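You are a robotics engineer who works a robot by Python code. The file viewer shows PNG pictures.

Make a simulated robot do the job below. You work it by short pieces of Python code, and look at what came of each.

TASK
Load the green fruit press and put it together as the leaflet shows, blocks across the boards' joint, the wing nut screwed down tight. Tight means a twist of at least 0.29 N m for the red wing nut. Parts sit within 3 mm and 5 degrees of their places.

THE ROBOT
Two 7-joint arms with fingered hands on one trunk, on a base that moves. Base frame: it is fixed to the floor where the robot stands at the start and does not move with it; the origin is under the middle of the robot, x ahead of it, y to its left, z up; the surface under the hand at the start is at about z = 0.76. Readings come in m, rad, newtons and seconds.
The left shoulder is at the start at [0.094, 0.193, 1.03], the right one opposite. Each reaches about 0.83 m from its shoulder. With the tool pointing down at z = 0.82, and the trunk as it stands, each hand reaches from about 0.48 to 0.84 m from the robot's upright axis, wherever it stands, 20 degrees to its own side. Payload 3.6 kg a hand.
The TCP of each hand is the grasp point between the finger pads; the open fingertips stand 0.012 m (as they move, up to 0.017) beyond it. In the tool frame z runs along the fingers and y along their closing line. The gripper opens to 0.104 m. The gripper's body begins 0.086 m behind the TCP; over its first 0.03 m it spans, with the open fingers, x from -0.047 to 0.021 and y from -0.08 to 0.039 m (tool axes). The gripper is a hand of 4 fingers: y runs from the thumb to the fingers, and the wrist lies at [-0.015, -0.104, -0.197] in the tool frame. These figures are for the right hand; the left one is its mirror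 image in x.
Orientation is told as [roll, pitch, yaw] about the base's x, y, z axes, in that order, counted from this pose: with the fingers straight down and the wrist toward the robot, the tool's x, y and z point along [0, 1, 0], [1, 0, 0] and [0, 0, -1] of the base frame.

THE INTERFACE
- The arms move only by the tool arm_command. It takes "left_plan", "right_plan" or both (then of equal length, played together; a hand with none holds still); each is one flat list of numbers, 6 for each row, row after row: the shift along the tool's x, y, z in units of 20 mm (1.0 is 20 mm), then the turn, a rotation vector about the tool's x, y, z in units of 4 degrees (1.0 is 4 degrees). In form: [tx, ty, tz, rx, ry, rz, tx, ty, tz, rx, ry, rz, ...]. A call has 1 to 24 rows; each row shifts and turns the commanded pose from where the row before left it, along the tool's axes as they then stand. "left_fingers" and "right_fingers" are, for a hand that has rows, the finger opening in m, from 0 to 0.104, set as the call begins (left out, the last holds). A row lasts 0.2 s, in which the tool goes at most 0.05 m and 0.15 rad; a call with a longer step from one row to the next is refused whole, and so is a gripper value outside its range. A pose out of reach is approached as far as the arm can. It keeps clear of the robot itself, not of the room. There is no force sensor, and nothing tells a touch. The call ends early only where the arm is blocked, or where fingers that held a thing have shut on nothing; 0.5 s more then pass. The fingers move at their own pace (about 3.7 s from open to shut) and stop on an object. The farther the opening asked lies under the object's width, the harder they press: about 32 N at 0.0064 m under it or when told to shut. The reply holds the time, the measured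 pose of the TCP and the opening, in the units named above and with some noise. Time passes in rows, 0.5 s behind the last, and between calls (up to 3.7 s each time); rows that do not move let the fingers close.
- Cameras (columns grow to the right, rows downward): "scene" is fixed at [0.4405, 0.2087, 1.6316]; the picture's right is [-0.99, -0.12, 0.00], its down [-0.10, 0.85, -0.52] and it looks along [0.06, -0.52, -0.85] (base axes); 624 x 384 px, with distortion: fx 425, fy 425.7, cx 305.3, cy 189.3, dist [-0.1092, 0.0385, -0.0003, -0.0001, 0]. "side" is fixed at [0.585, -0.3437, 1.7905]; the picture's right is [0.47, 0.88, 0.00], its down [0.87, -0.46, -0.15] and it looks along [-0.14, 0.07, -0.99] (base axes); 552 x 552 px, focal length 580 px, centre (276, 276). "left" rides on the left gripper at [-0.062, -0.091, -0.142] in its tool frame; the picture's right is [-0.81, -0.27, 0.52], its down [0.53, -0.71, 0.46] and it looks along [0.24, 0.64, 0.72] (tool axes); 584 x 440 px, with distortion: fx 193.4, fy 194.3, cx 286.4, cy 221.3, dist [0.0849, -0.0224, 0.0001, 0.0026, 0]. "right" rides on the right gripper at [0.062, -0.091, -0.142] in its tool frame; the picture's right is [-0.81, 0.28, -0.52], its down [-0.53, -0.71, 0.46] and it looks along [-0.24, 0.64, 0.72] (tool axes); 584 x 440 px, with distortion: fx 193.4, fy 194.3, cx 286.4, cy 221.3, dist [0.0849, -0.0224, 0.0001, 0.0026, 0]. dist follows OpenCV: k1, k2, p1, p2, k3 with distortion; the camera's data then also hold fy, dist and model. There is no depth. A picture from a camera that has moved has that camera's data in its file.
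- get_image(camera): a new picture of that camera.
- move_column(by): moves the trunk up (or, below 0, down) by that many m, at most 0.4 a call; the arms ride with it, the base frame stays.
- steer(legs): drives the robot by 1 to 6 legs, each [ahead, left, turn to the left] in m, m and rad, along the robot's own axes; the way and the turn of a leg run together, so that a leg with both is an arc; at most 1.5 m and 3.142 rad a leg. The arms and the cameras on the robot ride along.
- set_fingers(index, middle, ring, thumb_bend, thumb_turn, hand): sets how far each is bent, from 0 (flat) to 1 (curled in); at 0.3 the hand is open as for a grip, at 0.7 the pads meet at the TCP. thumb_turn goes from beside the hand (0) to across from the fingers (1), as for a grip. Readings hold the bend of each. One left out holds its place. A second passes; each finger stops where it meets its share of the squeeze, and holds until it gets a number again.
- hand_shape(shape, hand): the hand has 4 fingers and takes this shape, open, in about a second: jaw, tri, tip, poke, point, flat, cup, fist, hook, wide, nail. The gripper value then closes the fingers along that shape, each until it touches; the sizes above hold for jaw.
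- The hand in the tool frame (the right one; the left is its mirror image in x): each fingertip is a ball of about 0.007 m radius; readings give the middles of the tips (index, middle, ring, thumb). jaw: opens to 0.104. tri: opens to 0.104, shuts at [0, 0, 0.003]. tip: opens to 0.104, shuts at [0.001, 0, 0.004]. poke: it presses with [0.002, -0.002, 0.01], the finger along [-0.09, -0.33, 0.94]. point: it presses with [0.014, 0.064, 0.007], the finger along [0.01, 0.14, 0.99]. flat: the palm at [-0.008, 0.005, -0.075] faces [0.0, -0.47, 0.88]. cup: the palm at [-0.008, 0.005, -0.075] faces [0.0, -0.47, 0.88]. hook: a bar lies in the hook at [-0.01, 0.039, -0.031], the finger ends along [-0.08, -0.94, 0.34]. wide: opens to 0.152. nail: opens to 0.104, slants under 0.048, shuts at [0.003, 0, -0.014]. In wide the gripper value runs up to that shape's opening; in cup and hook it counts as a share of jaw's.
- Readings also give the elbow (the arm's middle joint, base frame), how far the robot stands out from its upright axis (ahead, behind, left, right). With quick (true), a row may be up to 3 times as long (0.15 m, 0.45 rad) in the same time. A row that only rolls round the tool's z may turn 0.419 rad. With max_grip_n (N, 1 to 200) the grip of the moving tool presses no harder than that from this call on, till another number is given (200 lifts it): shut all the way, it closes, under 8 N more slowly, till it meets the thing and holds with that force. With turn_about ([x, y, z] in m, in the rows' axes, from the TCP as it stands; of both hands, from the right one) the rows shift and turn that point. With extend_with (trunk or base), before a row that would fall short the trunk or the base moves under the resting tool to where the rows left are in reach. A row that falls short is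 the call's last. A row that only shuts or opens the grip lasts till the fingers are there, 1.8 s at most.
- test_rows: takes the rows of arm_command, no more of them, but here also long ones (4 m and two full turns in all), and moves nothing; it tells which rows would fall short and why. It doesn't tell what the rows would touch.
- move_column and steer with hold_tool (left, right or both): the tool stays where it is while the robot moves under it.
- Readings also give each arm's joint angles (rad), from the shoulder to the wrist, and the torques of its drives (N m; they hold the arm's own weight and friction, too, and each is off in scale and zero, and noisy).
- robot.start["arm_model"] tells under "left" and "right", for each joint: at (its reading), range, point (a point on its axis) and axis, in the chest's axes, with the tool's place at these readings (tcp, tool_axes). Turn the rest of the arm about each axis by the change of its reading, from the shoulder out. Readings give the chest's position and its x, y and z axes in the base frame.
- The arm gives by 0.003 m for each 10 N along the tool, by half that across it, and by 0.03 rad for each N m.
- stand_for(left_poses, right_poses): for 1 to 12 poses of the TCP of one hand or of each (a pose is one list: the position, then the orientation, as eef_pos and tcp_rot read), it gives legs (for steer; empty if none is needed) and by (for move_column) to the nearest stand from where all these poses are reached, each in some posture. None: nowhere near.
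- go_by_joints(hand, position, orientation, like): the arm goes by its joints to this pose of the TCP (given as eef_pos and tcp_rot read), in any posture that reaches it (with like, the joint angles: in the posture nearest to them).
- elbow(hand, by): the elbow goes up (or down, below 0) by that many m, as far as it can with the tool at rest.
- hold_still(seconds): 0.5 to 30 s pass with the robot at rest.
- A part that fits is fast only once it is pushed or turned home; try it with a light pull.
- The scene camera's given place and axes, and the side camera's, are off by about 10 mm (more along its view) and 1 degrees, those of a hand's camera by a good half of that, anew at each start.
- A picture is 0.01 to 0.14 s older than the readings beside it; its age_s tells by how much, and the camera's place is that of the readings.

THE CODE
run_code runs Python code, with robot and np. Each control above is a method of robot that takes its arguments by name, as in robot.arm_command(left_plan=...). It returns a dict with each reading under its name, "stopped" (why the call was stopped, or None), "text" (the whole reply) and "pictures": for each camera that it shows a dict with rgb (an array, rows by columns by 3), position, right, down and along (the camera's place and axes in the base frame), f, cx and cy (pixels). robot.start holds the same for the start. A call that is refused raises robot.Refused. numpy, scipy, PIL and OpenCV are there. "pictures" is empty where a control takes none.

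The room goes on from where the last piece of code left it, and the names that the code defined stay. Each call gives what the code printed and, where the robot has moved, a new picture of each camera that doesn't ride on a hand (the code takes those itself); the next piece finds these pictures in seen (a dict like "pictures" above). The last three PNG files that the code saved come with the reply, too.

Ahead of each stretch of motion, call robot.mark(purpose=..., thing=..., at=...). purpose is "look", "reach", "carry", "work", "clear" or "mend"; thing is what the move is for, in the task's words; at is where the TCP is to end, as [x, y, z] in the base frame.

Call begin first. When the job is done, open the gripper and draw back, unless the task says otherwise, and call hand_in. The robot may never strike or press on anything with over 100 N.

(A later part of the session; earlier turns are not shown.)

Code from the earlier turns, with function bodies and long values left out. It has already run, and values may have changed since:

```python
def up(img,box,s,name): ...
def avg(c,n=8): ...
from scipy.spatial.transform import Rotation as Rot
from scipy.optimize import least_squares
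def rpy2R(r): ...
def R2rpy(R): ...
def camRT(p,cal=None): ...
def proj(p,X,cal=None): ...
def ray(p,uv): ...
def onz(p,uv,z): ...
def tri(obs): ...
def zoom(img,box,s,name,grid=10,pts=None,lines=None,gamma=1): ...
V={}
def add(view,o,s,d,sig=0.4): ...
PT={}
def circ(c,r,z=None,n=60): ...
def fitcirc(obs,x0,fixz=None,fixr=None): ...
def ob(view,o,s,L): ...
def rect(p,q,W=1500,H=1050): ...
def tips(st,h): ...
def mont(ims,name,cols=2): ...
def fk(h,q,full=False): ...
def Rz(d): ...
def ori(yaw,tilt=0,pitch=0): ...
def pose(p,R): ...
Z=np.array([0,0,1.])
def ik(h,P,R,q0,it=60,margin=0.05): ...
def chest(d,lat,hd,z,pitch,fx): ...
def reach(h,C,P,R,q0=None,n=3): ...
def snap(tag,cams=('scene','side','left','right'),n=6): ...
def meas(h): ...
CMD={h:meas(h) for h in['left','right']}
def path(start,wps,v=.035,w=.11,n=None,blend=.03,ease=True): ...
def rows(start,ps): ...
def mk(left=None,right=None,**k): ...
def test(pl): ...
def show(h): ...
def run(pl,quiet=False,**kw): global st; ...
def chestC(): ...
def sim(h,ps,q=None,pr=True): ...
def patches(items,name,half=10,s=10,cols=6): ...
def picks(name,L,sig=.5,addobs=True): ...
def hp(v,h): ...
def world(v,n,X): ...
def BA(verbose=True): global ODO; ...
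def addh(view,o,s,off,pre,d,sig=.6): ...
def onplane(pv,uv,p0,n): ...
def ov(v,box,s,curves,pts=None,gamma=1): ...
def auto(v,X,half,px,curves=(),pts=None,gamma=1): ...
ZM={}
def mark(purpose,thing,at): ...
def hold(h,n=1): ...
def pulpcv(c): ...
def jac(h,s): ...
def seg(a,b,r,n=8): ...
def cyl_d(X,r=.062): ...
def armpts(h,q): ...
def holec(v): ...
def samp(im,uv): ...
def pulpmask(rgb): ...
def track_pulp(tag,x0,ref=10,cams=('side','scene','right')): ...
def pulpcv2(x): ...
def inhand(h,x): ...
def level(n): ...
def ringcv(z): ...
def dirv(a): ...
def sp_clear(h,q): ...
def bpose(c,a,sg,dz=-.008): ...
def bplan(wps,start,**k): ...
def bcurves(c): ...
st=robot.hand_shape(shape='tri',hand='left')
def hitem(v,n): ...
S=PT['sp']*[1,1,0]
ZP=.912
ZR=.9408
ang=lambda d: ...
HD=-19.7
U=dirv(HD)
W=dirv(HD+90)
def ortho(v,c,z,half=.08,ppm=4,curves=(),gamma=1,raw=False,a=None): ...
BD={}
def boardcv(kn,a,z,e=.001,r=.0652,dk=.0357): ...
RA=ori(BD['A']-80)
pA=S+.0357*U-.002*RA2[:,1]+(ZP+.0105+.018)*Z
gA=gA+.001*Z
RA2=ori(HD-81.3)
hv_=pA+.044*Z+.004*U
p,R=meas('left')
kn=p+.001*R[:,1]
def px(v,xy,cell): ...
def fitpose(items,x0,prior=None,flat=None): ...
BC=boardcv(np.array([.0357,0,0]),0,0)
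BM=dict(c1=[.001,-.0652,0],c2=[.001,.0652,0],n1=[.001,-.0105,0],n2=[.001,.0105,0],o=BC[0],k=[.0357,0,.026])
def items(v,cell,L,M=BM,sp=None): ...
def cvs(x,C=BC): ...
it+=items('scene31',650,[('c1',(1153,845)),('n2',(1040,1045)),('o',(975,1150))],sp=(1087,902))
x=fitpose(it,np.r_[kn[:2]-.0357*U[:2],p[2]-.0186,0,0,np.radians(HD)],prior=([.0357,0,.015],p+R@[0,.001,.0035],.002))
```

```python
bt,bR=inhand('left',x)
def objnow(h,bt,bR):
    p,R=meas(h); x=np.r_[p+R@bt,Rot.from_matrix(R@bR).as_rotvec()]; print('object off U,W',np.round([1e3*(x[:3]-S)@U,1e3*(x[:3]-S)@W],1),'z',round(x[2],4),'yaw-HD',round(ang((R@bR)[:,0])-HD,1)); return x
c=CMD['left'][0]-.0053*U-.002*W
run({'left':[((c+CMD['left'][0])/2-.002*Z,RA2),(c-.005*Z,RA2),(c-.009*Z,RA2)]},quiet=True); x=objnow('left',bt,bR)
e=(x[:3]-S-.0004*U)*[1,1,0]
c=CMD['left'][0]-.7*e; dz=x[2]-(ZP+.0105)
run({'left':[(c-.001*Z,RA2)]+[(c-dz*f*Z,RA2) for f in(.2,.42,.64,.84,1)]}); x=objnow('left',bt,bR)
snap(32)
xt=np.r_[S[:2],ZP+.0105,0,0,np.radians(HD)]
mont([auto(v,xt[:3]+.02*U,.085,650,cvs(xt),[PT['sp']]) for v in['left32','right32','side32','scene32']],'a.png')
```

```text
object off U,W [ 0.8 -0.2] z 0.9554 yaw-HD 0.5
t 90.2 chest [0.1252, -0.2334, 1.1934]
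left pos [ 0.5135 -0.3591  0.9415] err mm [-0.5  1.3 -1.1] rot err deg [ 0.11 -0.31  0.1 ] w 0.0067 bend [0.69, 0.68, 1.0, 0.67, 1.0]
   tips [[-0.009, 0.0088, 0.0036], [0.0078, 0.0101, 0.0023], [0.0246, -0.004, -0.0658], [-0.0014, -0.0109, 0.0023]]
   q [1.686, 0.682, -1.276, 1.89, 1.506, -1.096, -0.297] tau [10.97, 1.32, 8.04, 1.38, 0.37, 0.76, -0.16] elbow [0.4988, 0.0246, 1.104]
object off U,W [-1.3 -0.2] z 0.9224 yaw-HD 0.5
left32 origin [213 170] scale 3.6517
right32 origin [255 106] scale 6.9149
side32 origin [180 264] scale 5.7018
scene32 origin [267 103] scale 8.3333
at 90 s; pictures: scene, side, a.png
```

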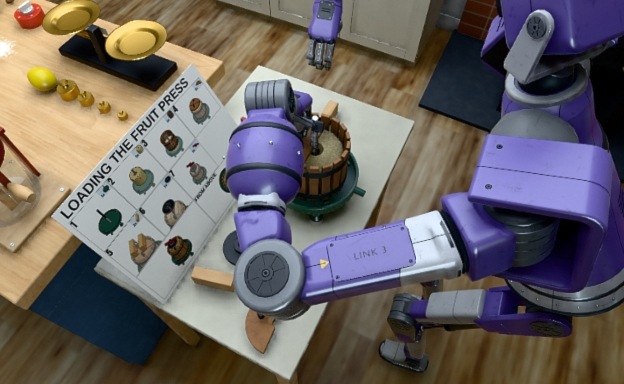

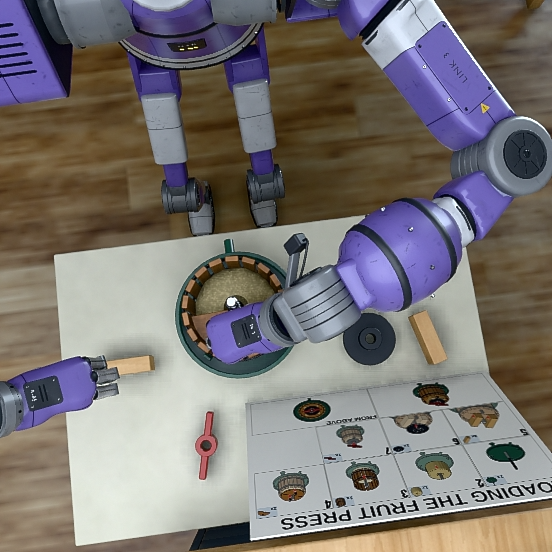

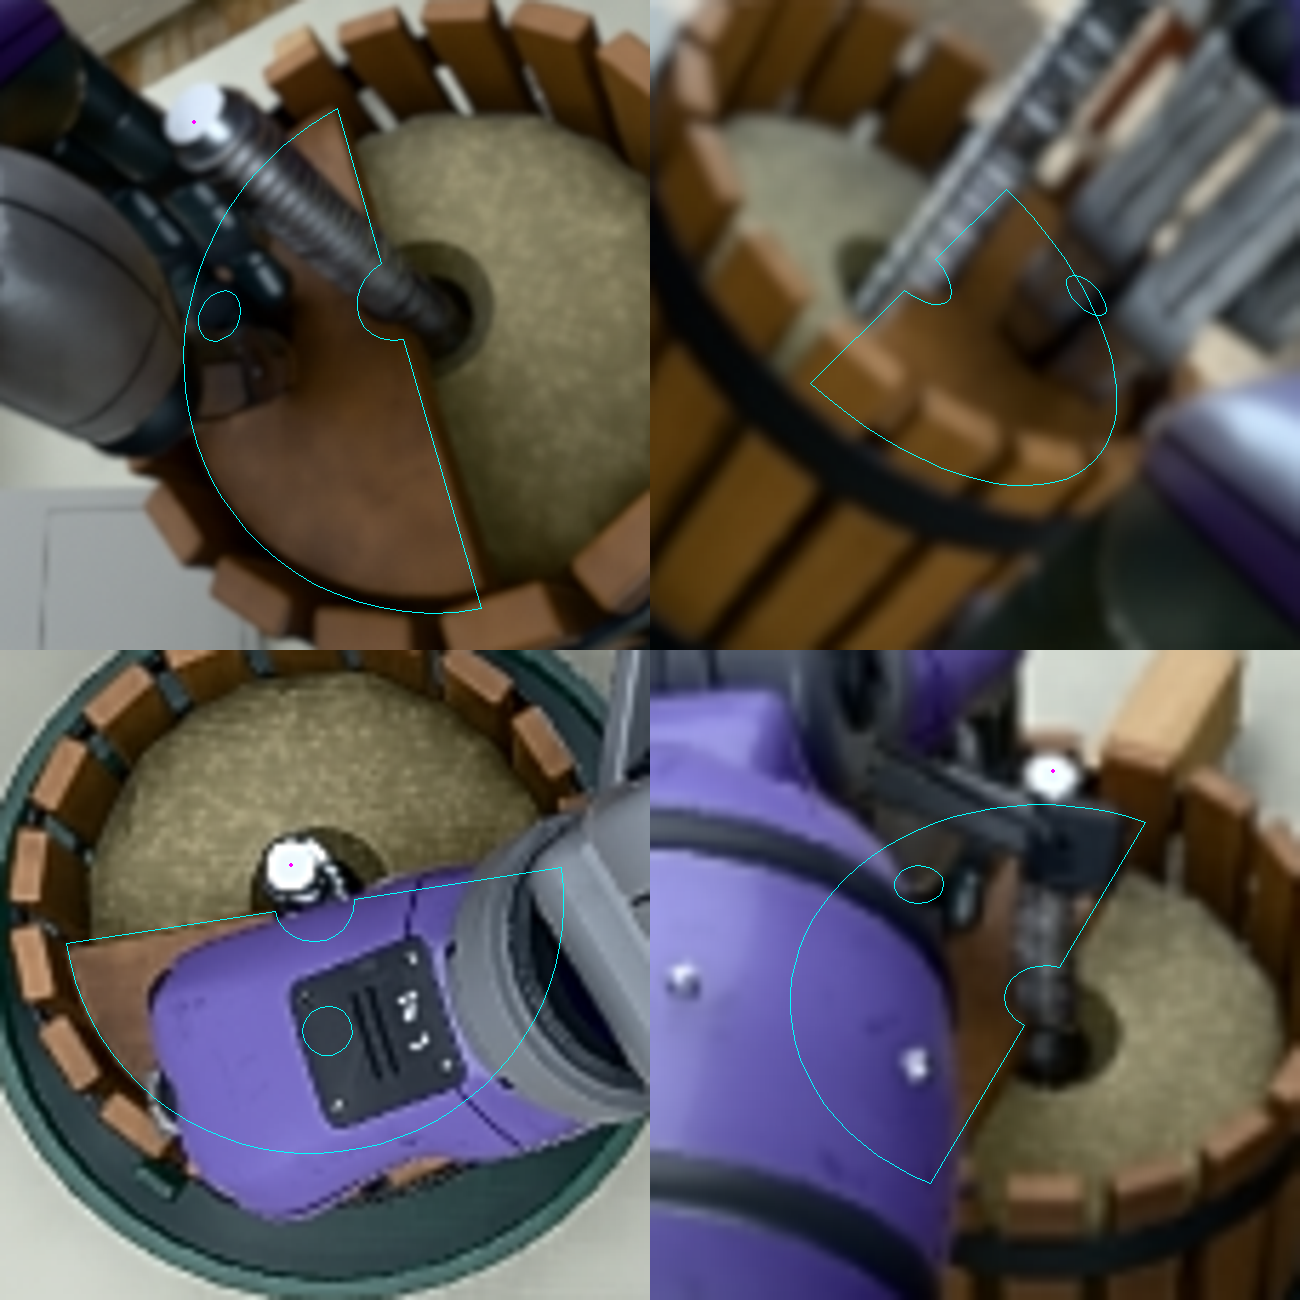

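```python
c=CMD['left'][0]+.0009*U+.0004*W
run({'left':[(c,RA2),(c-.001*Z,RA2)]},quiet=True); x=objnow('left',bt,bR)
mark('clear','board',c+.05*Z)
run(hold('left',1),left_fingers=.026,quiet=True)
dl=30
RB=ori(BD['B']-90-dl); gB=np.r_[PT['Bk'][:2],.769+.019]-.001*RB[:,1]
RB2=ori(HD+90-dl); pB=S-.0357*U-.001*RB2[:,1]+(ZP+.0105+.019)*Z
c=CMD['left'][0]
pl=mk(left=[(c+.045*Z+.005*U,RA2,.02),(c+.055*Z+.015*U+.09*W,ori(-108)),(gB+.09*Z-.02*W,RB),(gB+.03*Z,RB,.02)],v=.038,blend=.015)
r=test(pl)
if 'every row' in r['text']:
    mark('reach','board',gB); run(pl,left_fingers=.03); snap(33)
    mont([ortho(v,S,ZP+.0105,.08,4,cvs(xt)) for v in['side33','scene33']]+[auto('left33',gB,.08,640,boardcv(PT['Bk'],BD['B'],.769),tips(st,'left'))],'a.png')
    zoom(V['left33'],(0,0,584,440),2,'l.png')
```

```text
object off U,W [1.4 0.2] z 0.921 yaw-HD 0.5
17 rows: every row is in reach
left fingertips at the last pose, as now bent (base frame): [[0.537, -0.023, 0.814], [0.548, -0.035, 0.814], [0.58, -0.029, 0.874], [0.573, -0.001, 0.815]]
t 96.3 chest [0.1251, -0.2326, 1.1952]
left pos [ 0.5573 -0.0153  0.8183] err mm [0.2 1.4 0.3] rot err deg [-0.04  0.12 -0.02] w 0.0299 bend [0.58, 0.58, 0.95, 0.59, 1.0]
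   tips [[-0.0094, 0.0213, 0.0041], [0.008, 0.022, 0.0037], [0.0246, -0.0066, -0.0558], [0.0009, -0.0225, 0.0032]]
   q [1.3, 1.229, -1.161, 1.496, 1.99, -1.457, -1.927] tau [7.09, 9.38, 6.65, 1.02, 0.65, -0.2, -0.1] elbow [0.4, 0.1746, 1.1075]
left33 origin [218 191] scale 4.1026
at 96 s; pictures: scene, side, a.png, l.png
```

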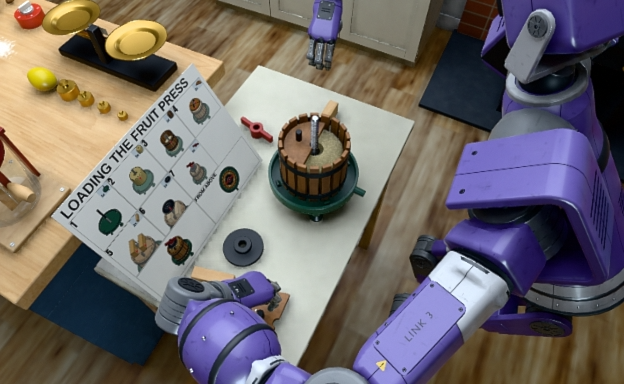

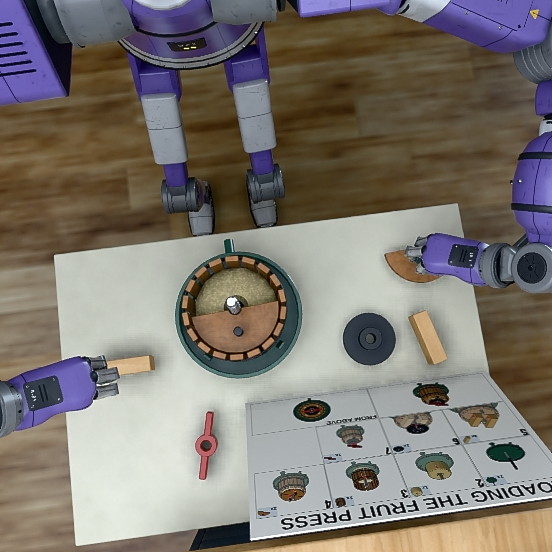

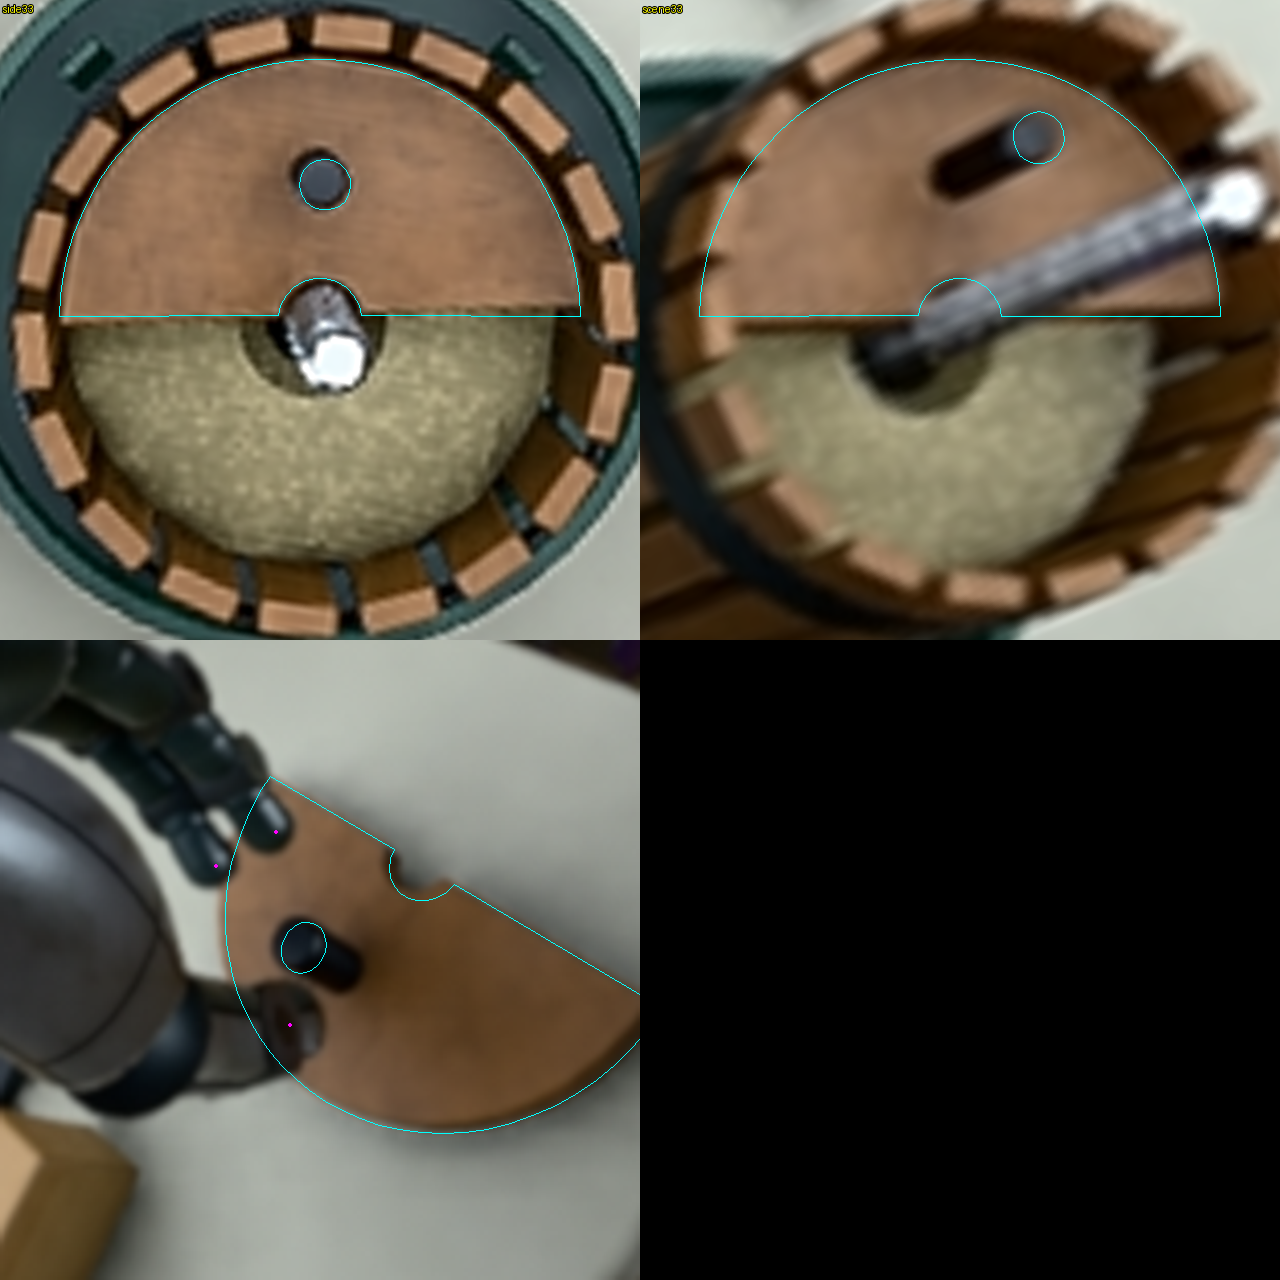

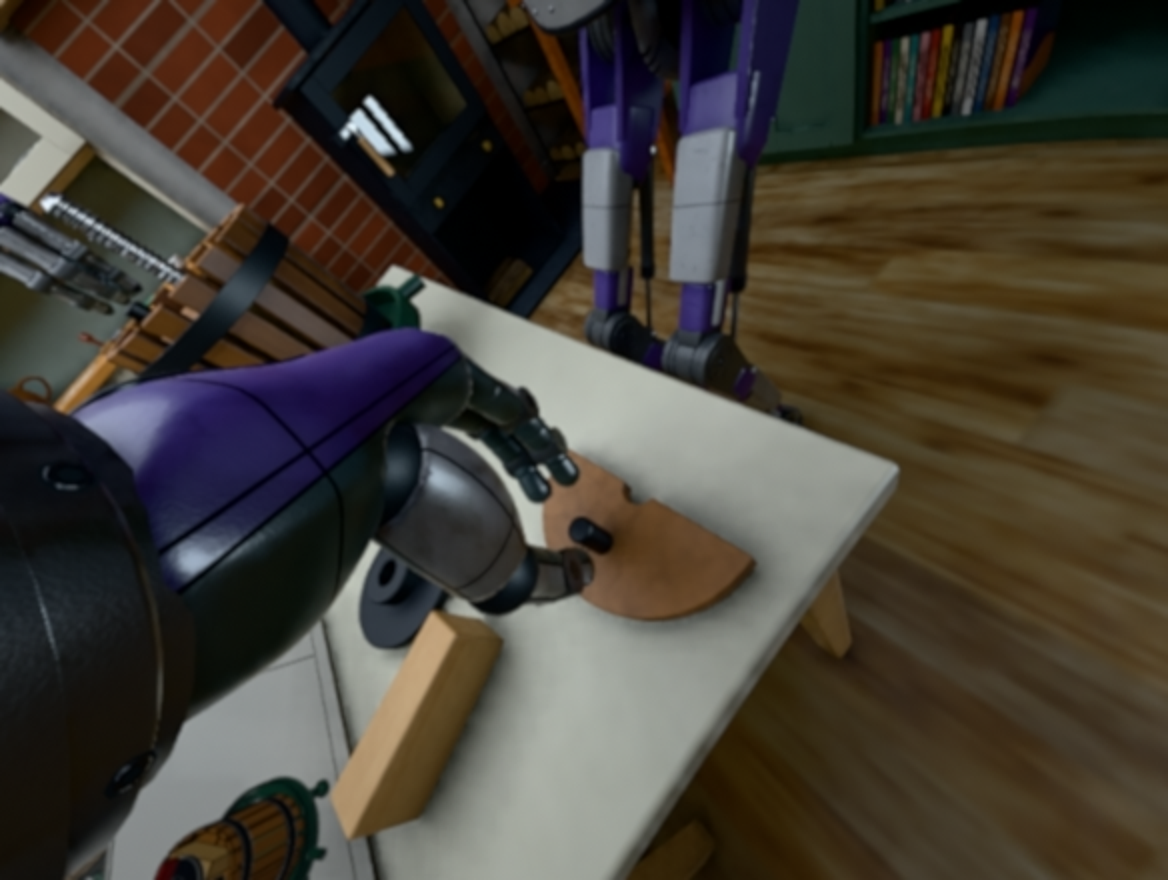

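```python
HJ=HD+1.7; UJ,WJ=dirv(HJ),dirv(HJ+90)
gB=gB+.001*RB[:,0]+.0007*RB[:,1]
RB2=ori(HJ+90-dl); pB=S-.0357*UJ-.001*RB2[:,1]+(ZP+.0105+.019)*Z
hv_=pB+.044*Z-.004*UJ
wB=[(gB+.04*Z,RB,.02),(np.array([.565,-.07,.93]),ori(-85)),(np.array([.57,-.16,1.0]),ori(-25)),(np.array([.545,-.215,1.0]),ori(25)),(hv_+.008*Z+.09*WJ-.016*UJ,RB2),(hv_-.014*UJ+.004*Z,RB2),(hv_,RB2,.012)]
r=test({'left':[(gB,RB)]+[w[:2] for w in wB]+[(pB,RB2)]})
q=None;s0=CMD['left']
for kk in wB+[(pB,RB2)]: q=sim('left',path(s0,[kk]),q);s0=kk
```

```text
9 rows: every row is in reach
left fingertips at the last pose, as now bent (base frame): [[0.471, -0.33, 0.937], [0.459, -0.317, 0.937], [0.426, -0.324, 0.996], [0.431, -0.353, 0.938]]
left [ 1.31  1.24 -1.15  1.52  1.99 -1.47 -1.91] 0.0 elbow [0.4017 0.1764 1.1111] wrist [0.6438 0.0426 1.0252]
left [ 1.37  1.52 -1.08  1.97  1.96 -0.96 -0.87] 0.0003 elbow [0.352  0.2199 1.1709] wrist [0.571  0.0356 1.1271]
left [ 1.56  1.25 -0.99  2.38  1.02 -1.4   0.99] 0.0003 elbow [0.4137 0.1744 1.1441] wrist [ 0.4817 -0.1019  1.1973]
left [ 2.06  0.75 -1.55  2.29  1.1  -2.01  2.2 ] 0.0004 elbow [0.5058 0.0376 1.1921] wrist [ 0.4442 -0.2452  1.1973]
left [ 2.25  0.42 -1.75  2.31  1.53 -2.01  2.93] 0.0004 elbow [ 0.5151 -0.0616  1.2448] wrist [ 0.3687 -0.3055  1.1908]
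left [ 2.23  0.12 -1.72  2.06  1.58 -2.01  2.98] 0.0003 elbow [ 0.4999 -0.1549  1.2414] wrist [ 0.3425 -0.3917  1.1868]
left [ 2.22  0.13 -1.74  2.02  1.55 -2.    2.93] 0.0001 elbow [ 0.5012 -0.1522  1.2395] wrist [ 0.356  -0.3962  1.1828]
left [ 2.15  0.11 -1.82  1.99  1.45 -1.94  2.94] 0.0003 elbow [ 0.503  -0.1573  1.2142] wrist [ 0.3596 -0.3973  1.1388]
at 96 s; pictures: scene, side
```

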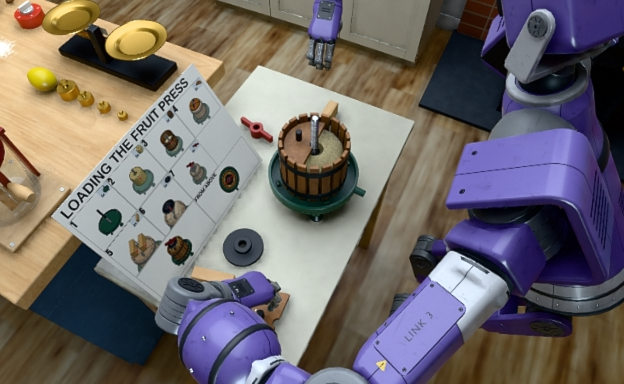

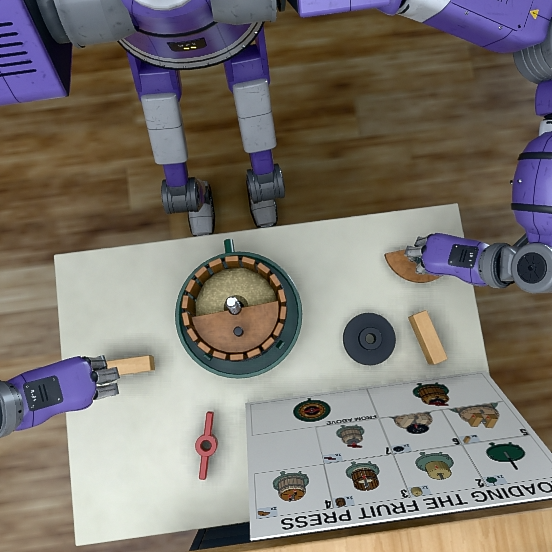

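```python
for tl,pi in[(-10,0),(0,-8),(-10,-6)]:
    o=lambda y:ori(y,tl,pi)
    RB_,RB2_=o(BD['B']-90-dl),o(HJ+90-dl)
    wB=[(gB+.04*Z,RB_,.02),(np.array([.565,-.07,.93]),o(-85)),(np.array([.585,-.17,1.0]),o(-25)),(np.array([.565,-.225,1.0]),o(25)),(hv_+.008*Z+.085*WJ-.016*UJ,RB2_),(hv_-.014*UJ+.004*Z,RB2_),(hv_,RB2_,.012)]
    print(tl,pi);r=test({'left':[(gB,RB_)]+[w[:2] for w in wB]+[(pB,RB2_)]})
    q=None;s0=CMD['left']
    for kk in wB+[(pB,RB2_)]: q=sim('left',path(s0,[kk]),q,pr=False);s0=kk;print(q.round(2))
```

```text
-10 0
9 rows: left hand would fall short: row 6, 7, 8, 9 (row 6: joint 6, 7 at its end (1 is at the shoulder); short by 0.011 m and 0.035 rad; another posture of the arm reaches the last pose; with extend_with the robot looks for a place from which the rows are in reach)
left fingertips at the last pose, as now bent (base frame): [[0.471, -0.33, 0.939], [0.46, -0.318, 0.936], [0.42, -0.317, 0.991], [0.432, -0.354, 0.938]]
[ 1.38  1.13 -1.19  1.41  1.93 -1.62 -1.79]
[ 1.41  1.43 -1.09  1.82  2.06 -1.13 -0.87]
[ 1.58  1.3  -1.05  2.28  1.14 -1.17  0.96]
[ 1.8   0.8  -1.3   2.32  0.87 -2.01  2.12]
[ 2.21  0.47 -1.72  2.41  1.39 -2.01  3.  ]
[ 2.19  0.18 -1.69  2.15  1.44 -2.01  3.  ]
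[ 2.18  0.18 -1.71  2.13  1.41 -2.01  3.  ]
[ 2.05  0.18 -1.76  2.11  1.26 -2.01  3.  ]
0 -8
9 rows: every row is in reach
left fingertips at the last pose, as now bent (base frame): [[0.471, -0.33, 0.94], [0.459, -0.317, 0.94], [0.421, -0.329, 0.994], [0.432, -0.353, 0.935]]
[ 1.31  1.19 -1.14  1.36  2.1  -1.57 -2.01]
[ 1.29  1.57 -1.07  1.94  2.19 -0.85 -1.1 ]
[ 1.45  1.25 -0.94  2.41  0.83 -1.31  1.04]
[ 2.14  0.66 -1.71  2.25  1.01 -2.01  2.26]
[ 2.33  0.28 -1.86  2.27  1.57 -2.01  3.  ]
[ 2.31  0.   -1.83  2.    1.63 -2.01  3.  ]
[ 2.34 -0.   -1.88  1.98  1.62 -1.95  2.97]
[ 2.26 -0.03 -1.96  1.95  1.54 -1.9   3.  ]
-10 -6
9 rows: left hand would fall short: row 6, 7, 8, 9 (row 6: joint 6, 7 at its end (1 is at the shoulder); short by 0.021 m and 0.052 rad; another posture of the arm reaches the last pose; with extend_with the robot looks for a place from which the rows are in reach)
left fingertips at the last pose, as now bent (base frame): [[0.471, -0.33, 0.941], [0.46, -0.318, 0.938], [0.416, -0.321, 0.99], [0.432, -0.353, 0.935]]
[ 1.38  1.09 -1.19  1.3   2.01 -1.69 -1.87]
[ 1.36  1.46 -1.08  1.8   2.2  -1.07 -1.01]
[ 1.5   1.36 -1.02  2.35  1.01 -1.08  1.02]
[ 1.93  0.78 -1.49  2.35  0.83 -2.01  2.22]
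[ 2.28  0.4  -1.8   2.39  1.41 -2.01  3.  ]
[ 2.26  0.1  -1.77  2.11  1.48 -2.01  3.  ]
[ 2.25  0.1  -1.79  2.09  1.44 -2.01  3.  ]
[ 2.12  0.1  -1.83  2.06  1.3  -2.01  3.  ]
at 96 s; pictures: scene, side
```

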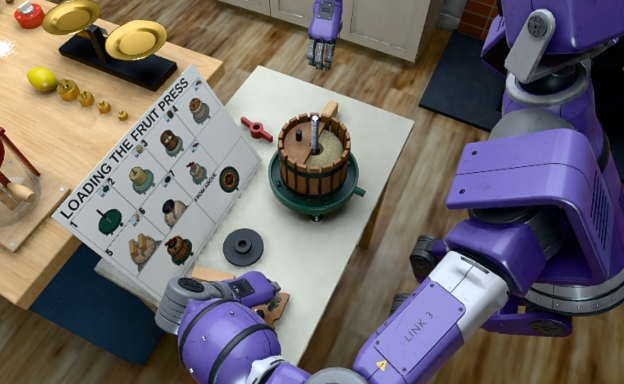

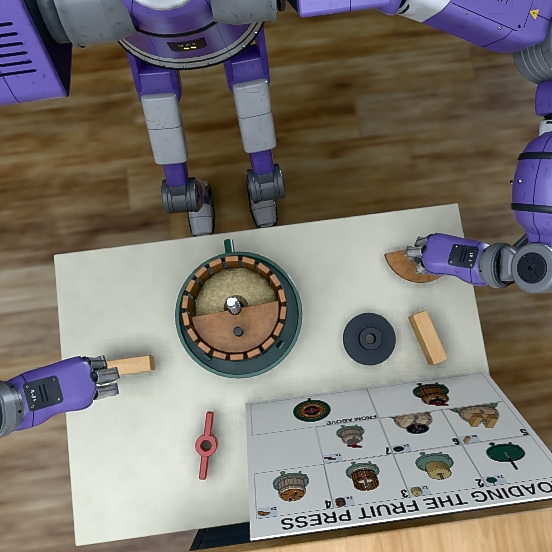

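```python
dl=32
RB=ori(BD['B']-90-dl); RB2=ori(HJ+90-dl-1)
run(mk(left=[(gB,RB)],v=.014),left_fingers=.024,quiet=True)
run(hold('left',1),left_fingers=0.)
snap(34,('left',))
hv_=pB+.044*Z-.006*UJ
wB=[(gB+.04*Z,RB,.02),(np.array([.565,-.07,.93]),ori(-85)),(np.array([.585,-.17,1.0]),ori(-25)),(np.array([.56,-.222,1.0]),ori(25)),(hv_+.008*Z+.09*WJ-.016*UJ,RB2),(hv_-.014*UJ+.004*Z,RB2,.022),(hv_,RB2,.012)]
pl=mk(left=wB,v=.03,w=.135,blend=.015); r=test({'left':pl['left'][1::2]+pl['left'][-1:]})
auto('left34',gB,.09,700,boardcv(PT['Bk'],BD['B'],.769),tips(st,'left')).save('a.png')
```

```text
t 99.0 chest [0.1251, -0.2326, 1.1951]
left pos [ 0.5568 -0.017   0.7895] err mm [-0.5  0.9  1.5] rot err deg [-0.02 -0.32  0.26] w 0.005 bend [0.67, 0.68, 0.98, 0.68, 1.0]
   tips [[-0.0093, 0.0101, 0.0046], [0.0093, 0.0095, 0.004], [0.0254, -0.0069, -0.0591], [0.0001, -0.0108, 0.0026]]
   q [1.293, 1.18, -1.216, 1.431, 1.972, -1.421, -1.997] tau [7.23, 9.19, 6.73, 0.95, 0.74, -0.36, -0.13] elbow [0.407, 0.1652, 1.0954]
18 rows: every row is in reach
left fingertips at the last pose, as now bent (base frame): [[0.456, -0.337, 0.981], [0.444, -0.323, 0.981], [0.421, -0.321, 1.045], [0.434, -0.343, 0.982]]
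left34 origin [180 160] scale 3.5354
at 99 s; pictures: scene, side, a.png
```

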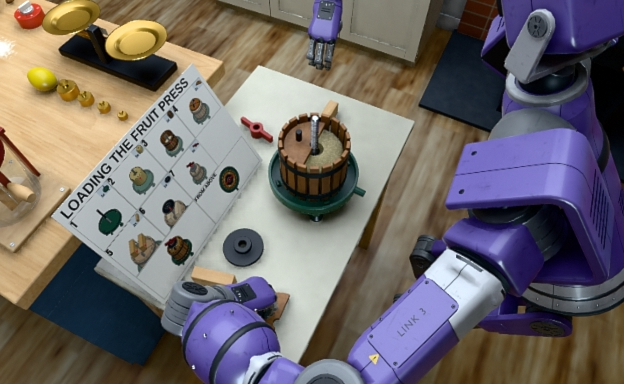

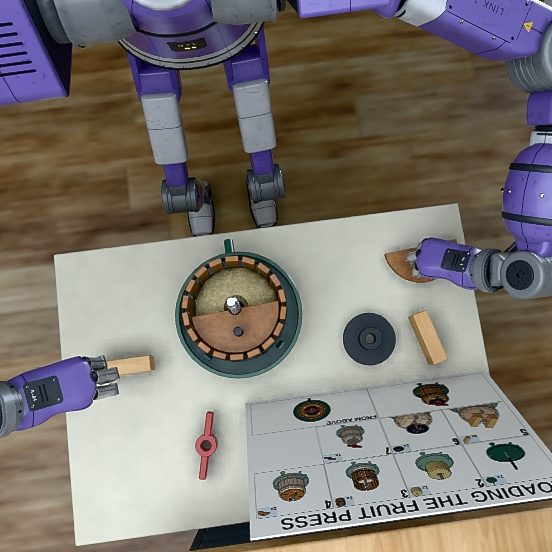

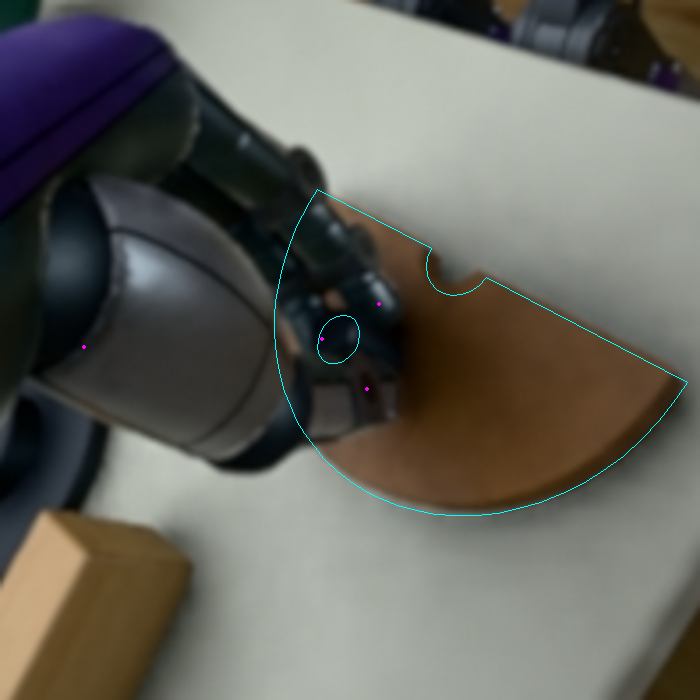

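```python
mark('carry','board',pB)
pl=mk(left=wB[:4],v=.035,w=.14,blend=.015); print(len(pl['left']))
run(pl)
if not st['stopped']:
    run(mk(left=wB[4:],v=.028,w=.12,blend=.015))
    snap(35)
    p,R=meas('left'); kn=p+.001*R[:,1]
    mont([auto(v,p-.015*Z+.01*U,.095,650,boardcv(kn,HJ+180,p[2]-.0195),[PT['sp']]) for v in['left35','right35','side35','scene35']],'a.png')
```

```text
24
t 104.3 chest [0.125, -0.2325, 1.1952]
left pos [ 0.5604 -0.2206  1.0006] err mm [0.4 1.4 0.6] rot err deg [ 0.22 -0.34 -0.02] w 0.0036 bend [0.67, 0.68, 1.0, 0.68, 1.0]
   tips [[-0.0093, 0.0101, 0.0046], [0.0078, 0.0092, 0.0038], [0.0251, -0.0046, -0.0649], [-0.0014, -0.0106, 0.0025]]
   q [2.023, 0.733, -1.52, 2.227, 1.056, -2.011, 2.145] tau [9.68, -0.59, 7.17, -0.02, -0.45, -0.45, -0.08] elbow [0.5092, 0.0311, 1.1854]
t 106.8 chest [0.1251, -0.2326, 1.1953]
left pos [ 0.4426 -0.3365  0.9846] err mm [ 0.9  0.3 -0.9] rot err deg [0.21 0.1  0.13] w 0.0036 bend [0.67, 0.68, 1.0, 0.68, 1.0]
   tips [[-0.0093, 0.0101, 0.0046], [0.0078, 0.0092, 0.0038], [0.0251, -0.0046, -0.0649], [-0.0014, -0.0106, 0.0025]]
   q [2.409, 0.087, -1.895, 2.044, 1.635, -1.782, 2.892] tau [9.8, 2.77, 6.24, -0.68, -0.18, -0.65, -0.1] elbow [0.4854, -0.1569, 1.2928]
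left35 origin [197 156] scale 3.3163
right35 origin [235  48] scale 5.4167
side35 origin [162 216] scale 4.8507
scene35 origin [282  88] scale 6.9149
at 107 s; pictures: scene, side, a.png
```

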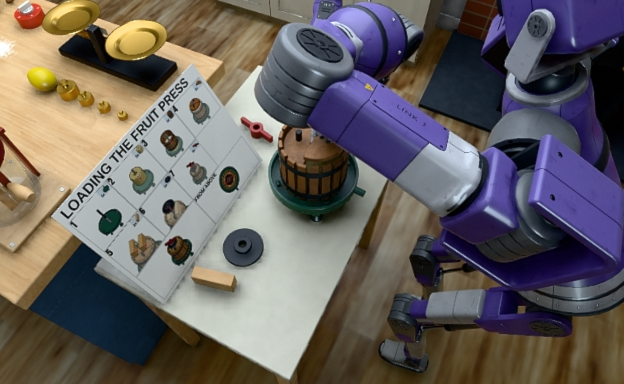

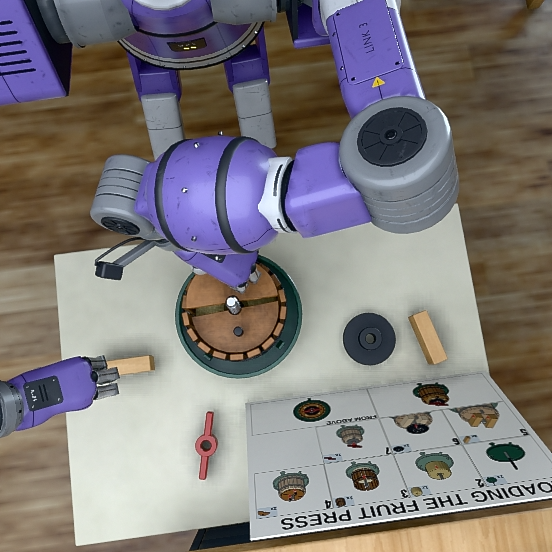

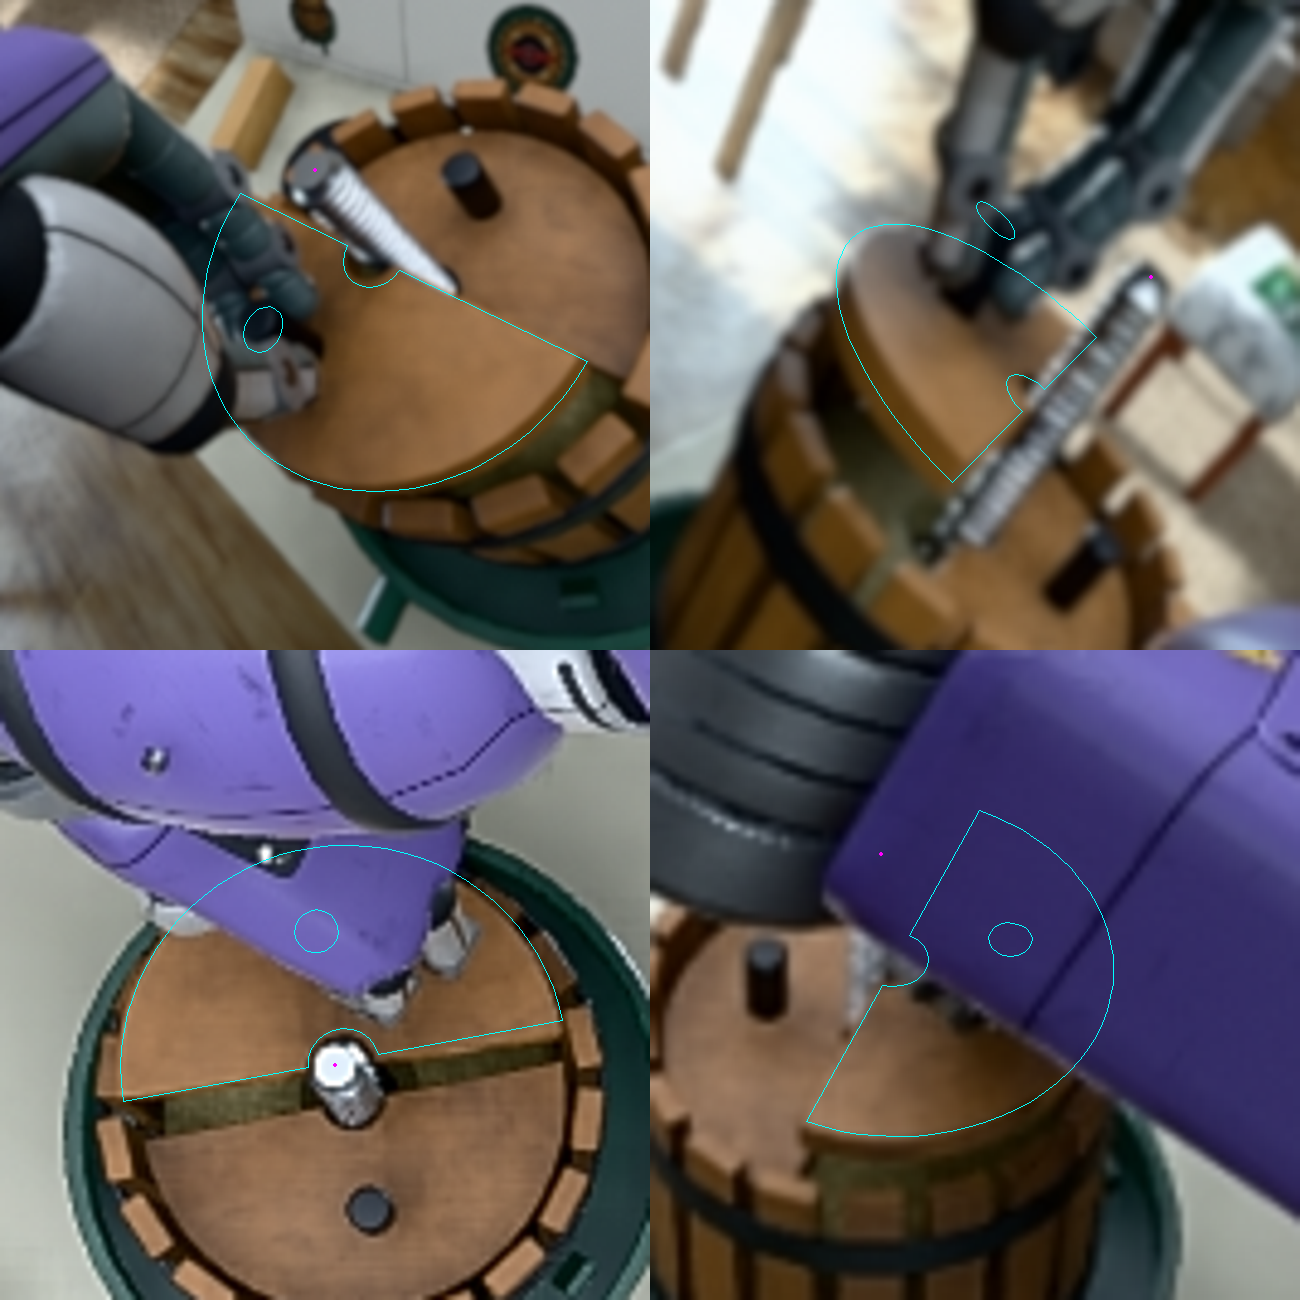

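```python
it=items('left35',650,[('c2',(570,355)),('n2',(395,268))]+[('o',q) for q in[(520,425),(440,468),(350,478)]],sp=(311,172))
it+=items('right35',650,[('c2',(968,466))]+[('o',q) for q in[(905,390),(855,300),(848,255),(900,228)]],sp=(1155,273))
it+=items('side35',650,[('c2',(121,1100)),('c1',(560,1019))]+[('o',q) for q in[(220,1083),(450,1040),(125,1020),(540,965)]],sp=(334,1065))
it+=items('scene35',650,[('c1',(803,1122)),('o',(900,1135)),('o',(1000,1113))])
x=fitpose(it,np.r_[kn[:2]+.0357*UJ[:2],p[2]-.0195,0,0,np.radians(HJ+180)],prior=([.0357,0,.017],p+R@[0,.001,.0035],.002))
print(ang(Rot.from_rotvec(x[3:]).apply([1,0,0]))-180-HJ)
mont([auto(v,p-.015*Z+.01*U,.095,650,cvs(x),[PT['sp']]) for v in['left35','right35']]+[ortho('side35',S,x[2],.08,4,cvs(x)+cvs(np.r_[S[:2]+.0006*U[:2],ZP+.0105,0,0,np.radians(HJ)]))],'a.png')
```

```text
left35 shift [ 1.1235 -0.7204]
right35 shift [-0.7706  0.7453]
side35 shift [0.1413 0.0842]
off U,W mm [-4.7  0.7] z 0.9676 yaw-HD 181.8 normal U,W deg [-1.1  2.3] rms 1.12 sd [0.3 0.4 0.9] [2.5 1.1 0.4]
0.10133132009730161
left35 origin [197 156] scale 3.3163
right35 origin [235  48] scale 5.4167
at 107 s; pictures: a.png
```

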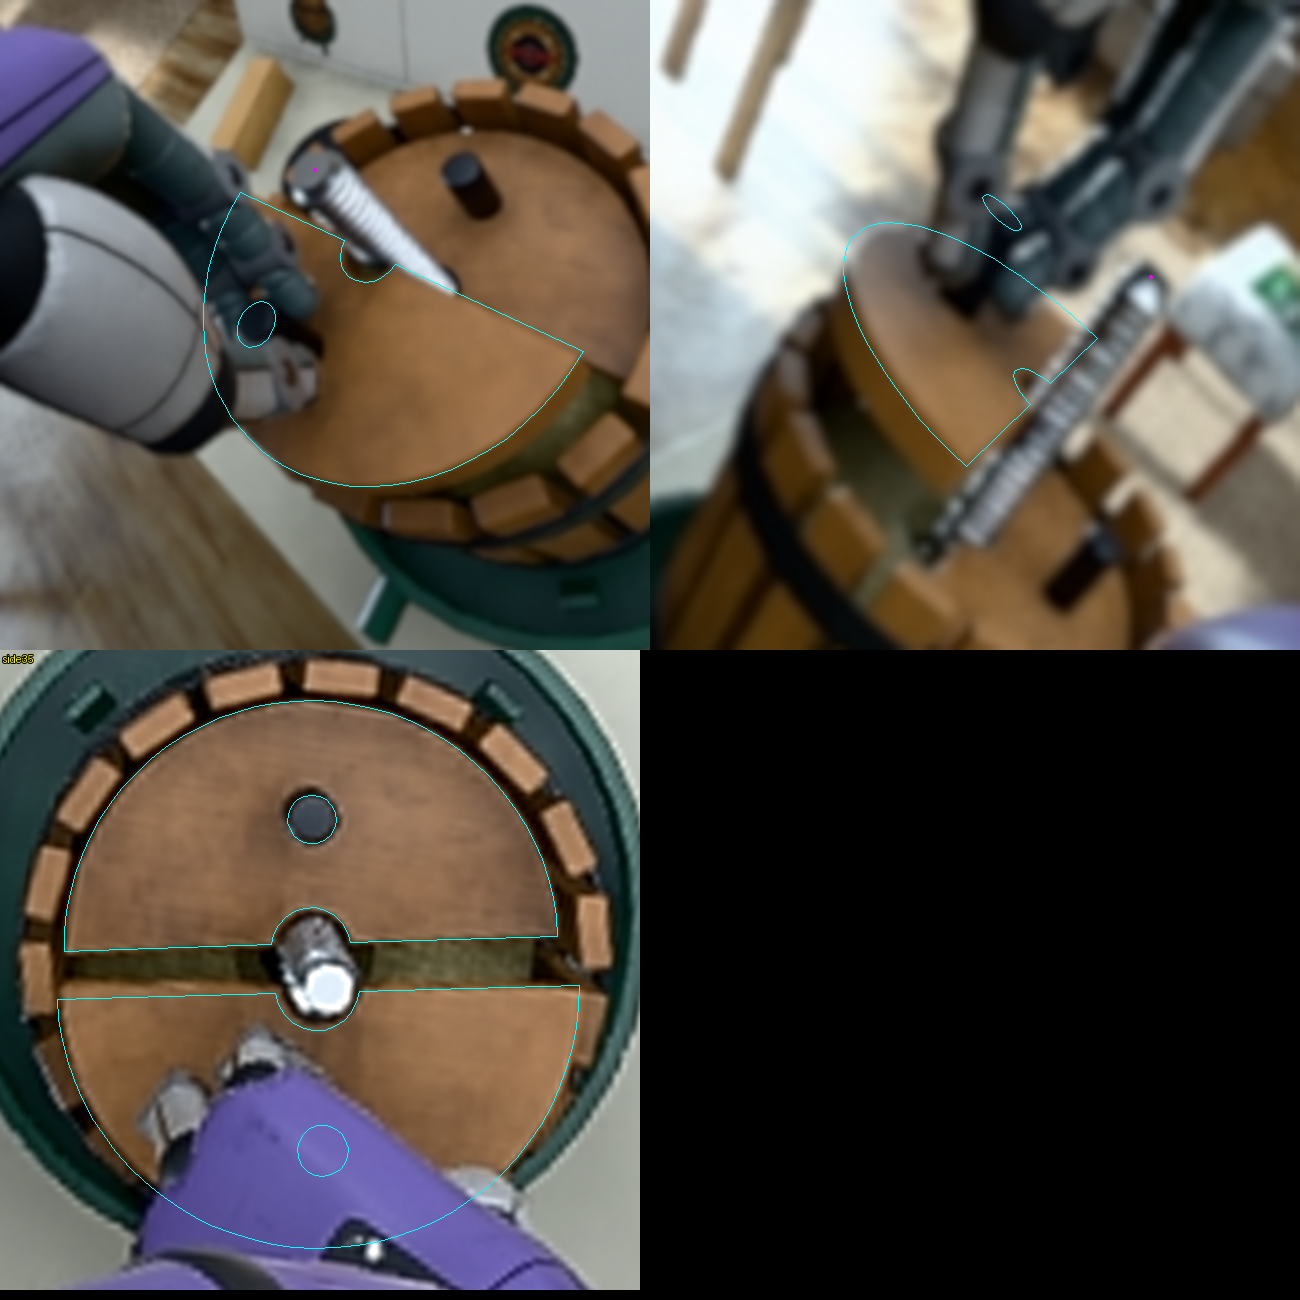

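```python
bt,bR=inhand('left',x)
c=CMD['left'][0]+.0043*U-.0007*W
run({'left':[((c+CMD['left'][0])/2-.002*Z,RB2),(c-.006*Z,RB2),(c-.011*Z,RB2)]},quiet=True); x=objnow('left',bt,bR)
e=(x[:3]-S+.0002*U)*[1,1,0]
c=CMD['left'][0]-.6*e; dz=x[2]-(ZP+.0105)
run({'left':[(c-.001*Z,RB2)]+[(c-dz*f*Z,RB2) for f in(.2,.42,.64,.84,1)]}); x=objnow('left',bt,bR)
snap(36)
xt2=np.r_[S[:2],ZP+.0105,0,0,np.radians(HJ+180)];xt=np.r_[S[:2],ZP+.0105,0,0,np.radians(HJ)]
mont([auto(v,xt[:3]-.02*U,.085,650,cvs(xt2),[PT['sp']]) for v in['left36','right36','scene36']]+[ortho('side36',S,xt[2],.08,4,cvs(xt2))],'a.png')
```

```text
object off U,W [-0.4 -0.3] z 0.9573 yaw-HD 181.8
t 109.4 chest [0.124, -0.2328, 1.196]
left pos [ 0.4449 -0.3372  0.9432] err mm [-0.8  1.6  3.5] rot err deg [ 0.07 -0.09  0.08] w 0.0046 bend [0.69, 0.7, 1.0, 0.67, 1.0]
   tips [[-0.008, 0.009, 0.0036], [0.0085, 0.0073, 0.0042], [0.0251, -0.0046, -0.0649], [-0.001, -0.0121, 0.0035]]
   q [2.325, 0.056, -1.97, 2.018, 1.541, -1.744, 2.927] tau [7.26, 1.47, 3.76, -1.01, -0.36, 0.5, -0.13] elbow [0.4875, -0.17, 1.2664]
object off U,W [-2.2  0.8] z 0.9264 yaw-HD 181.7
left36 origin [217 164] scale 3.869
right36 origin [238  89] scale 6.7708
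scene36 origin [283 108] scale 8.125
at 109 s; pictures: scene, side, a.png
```

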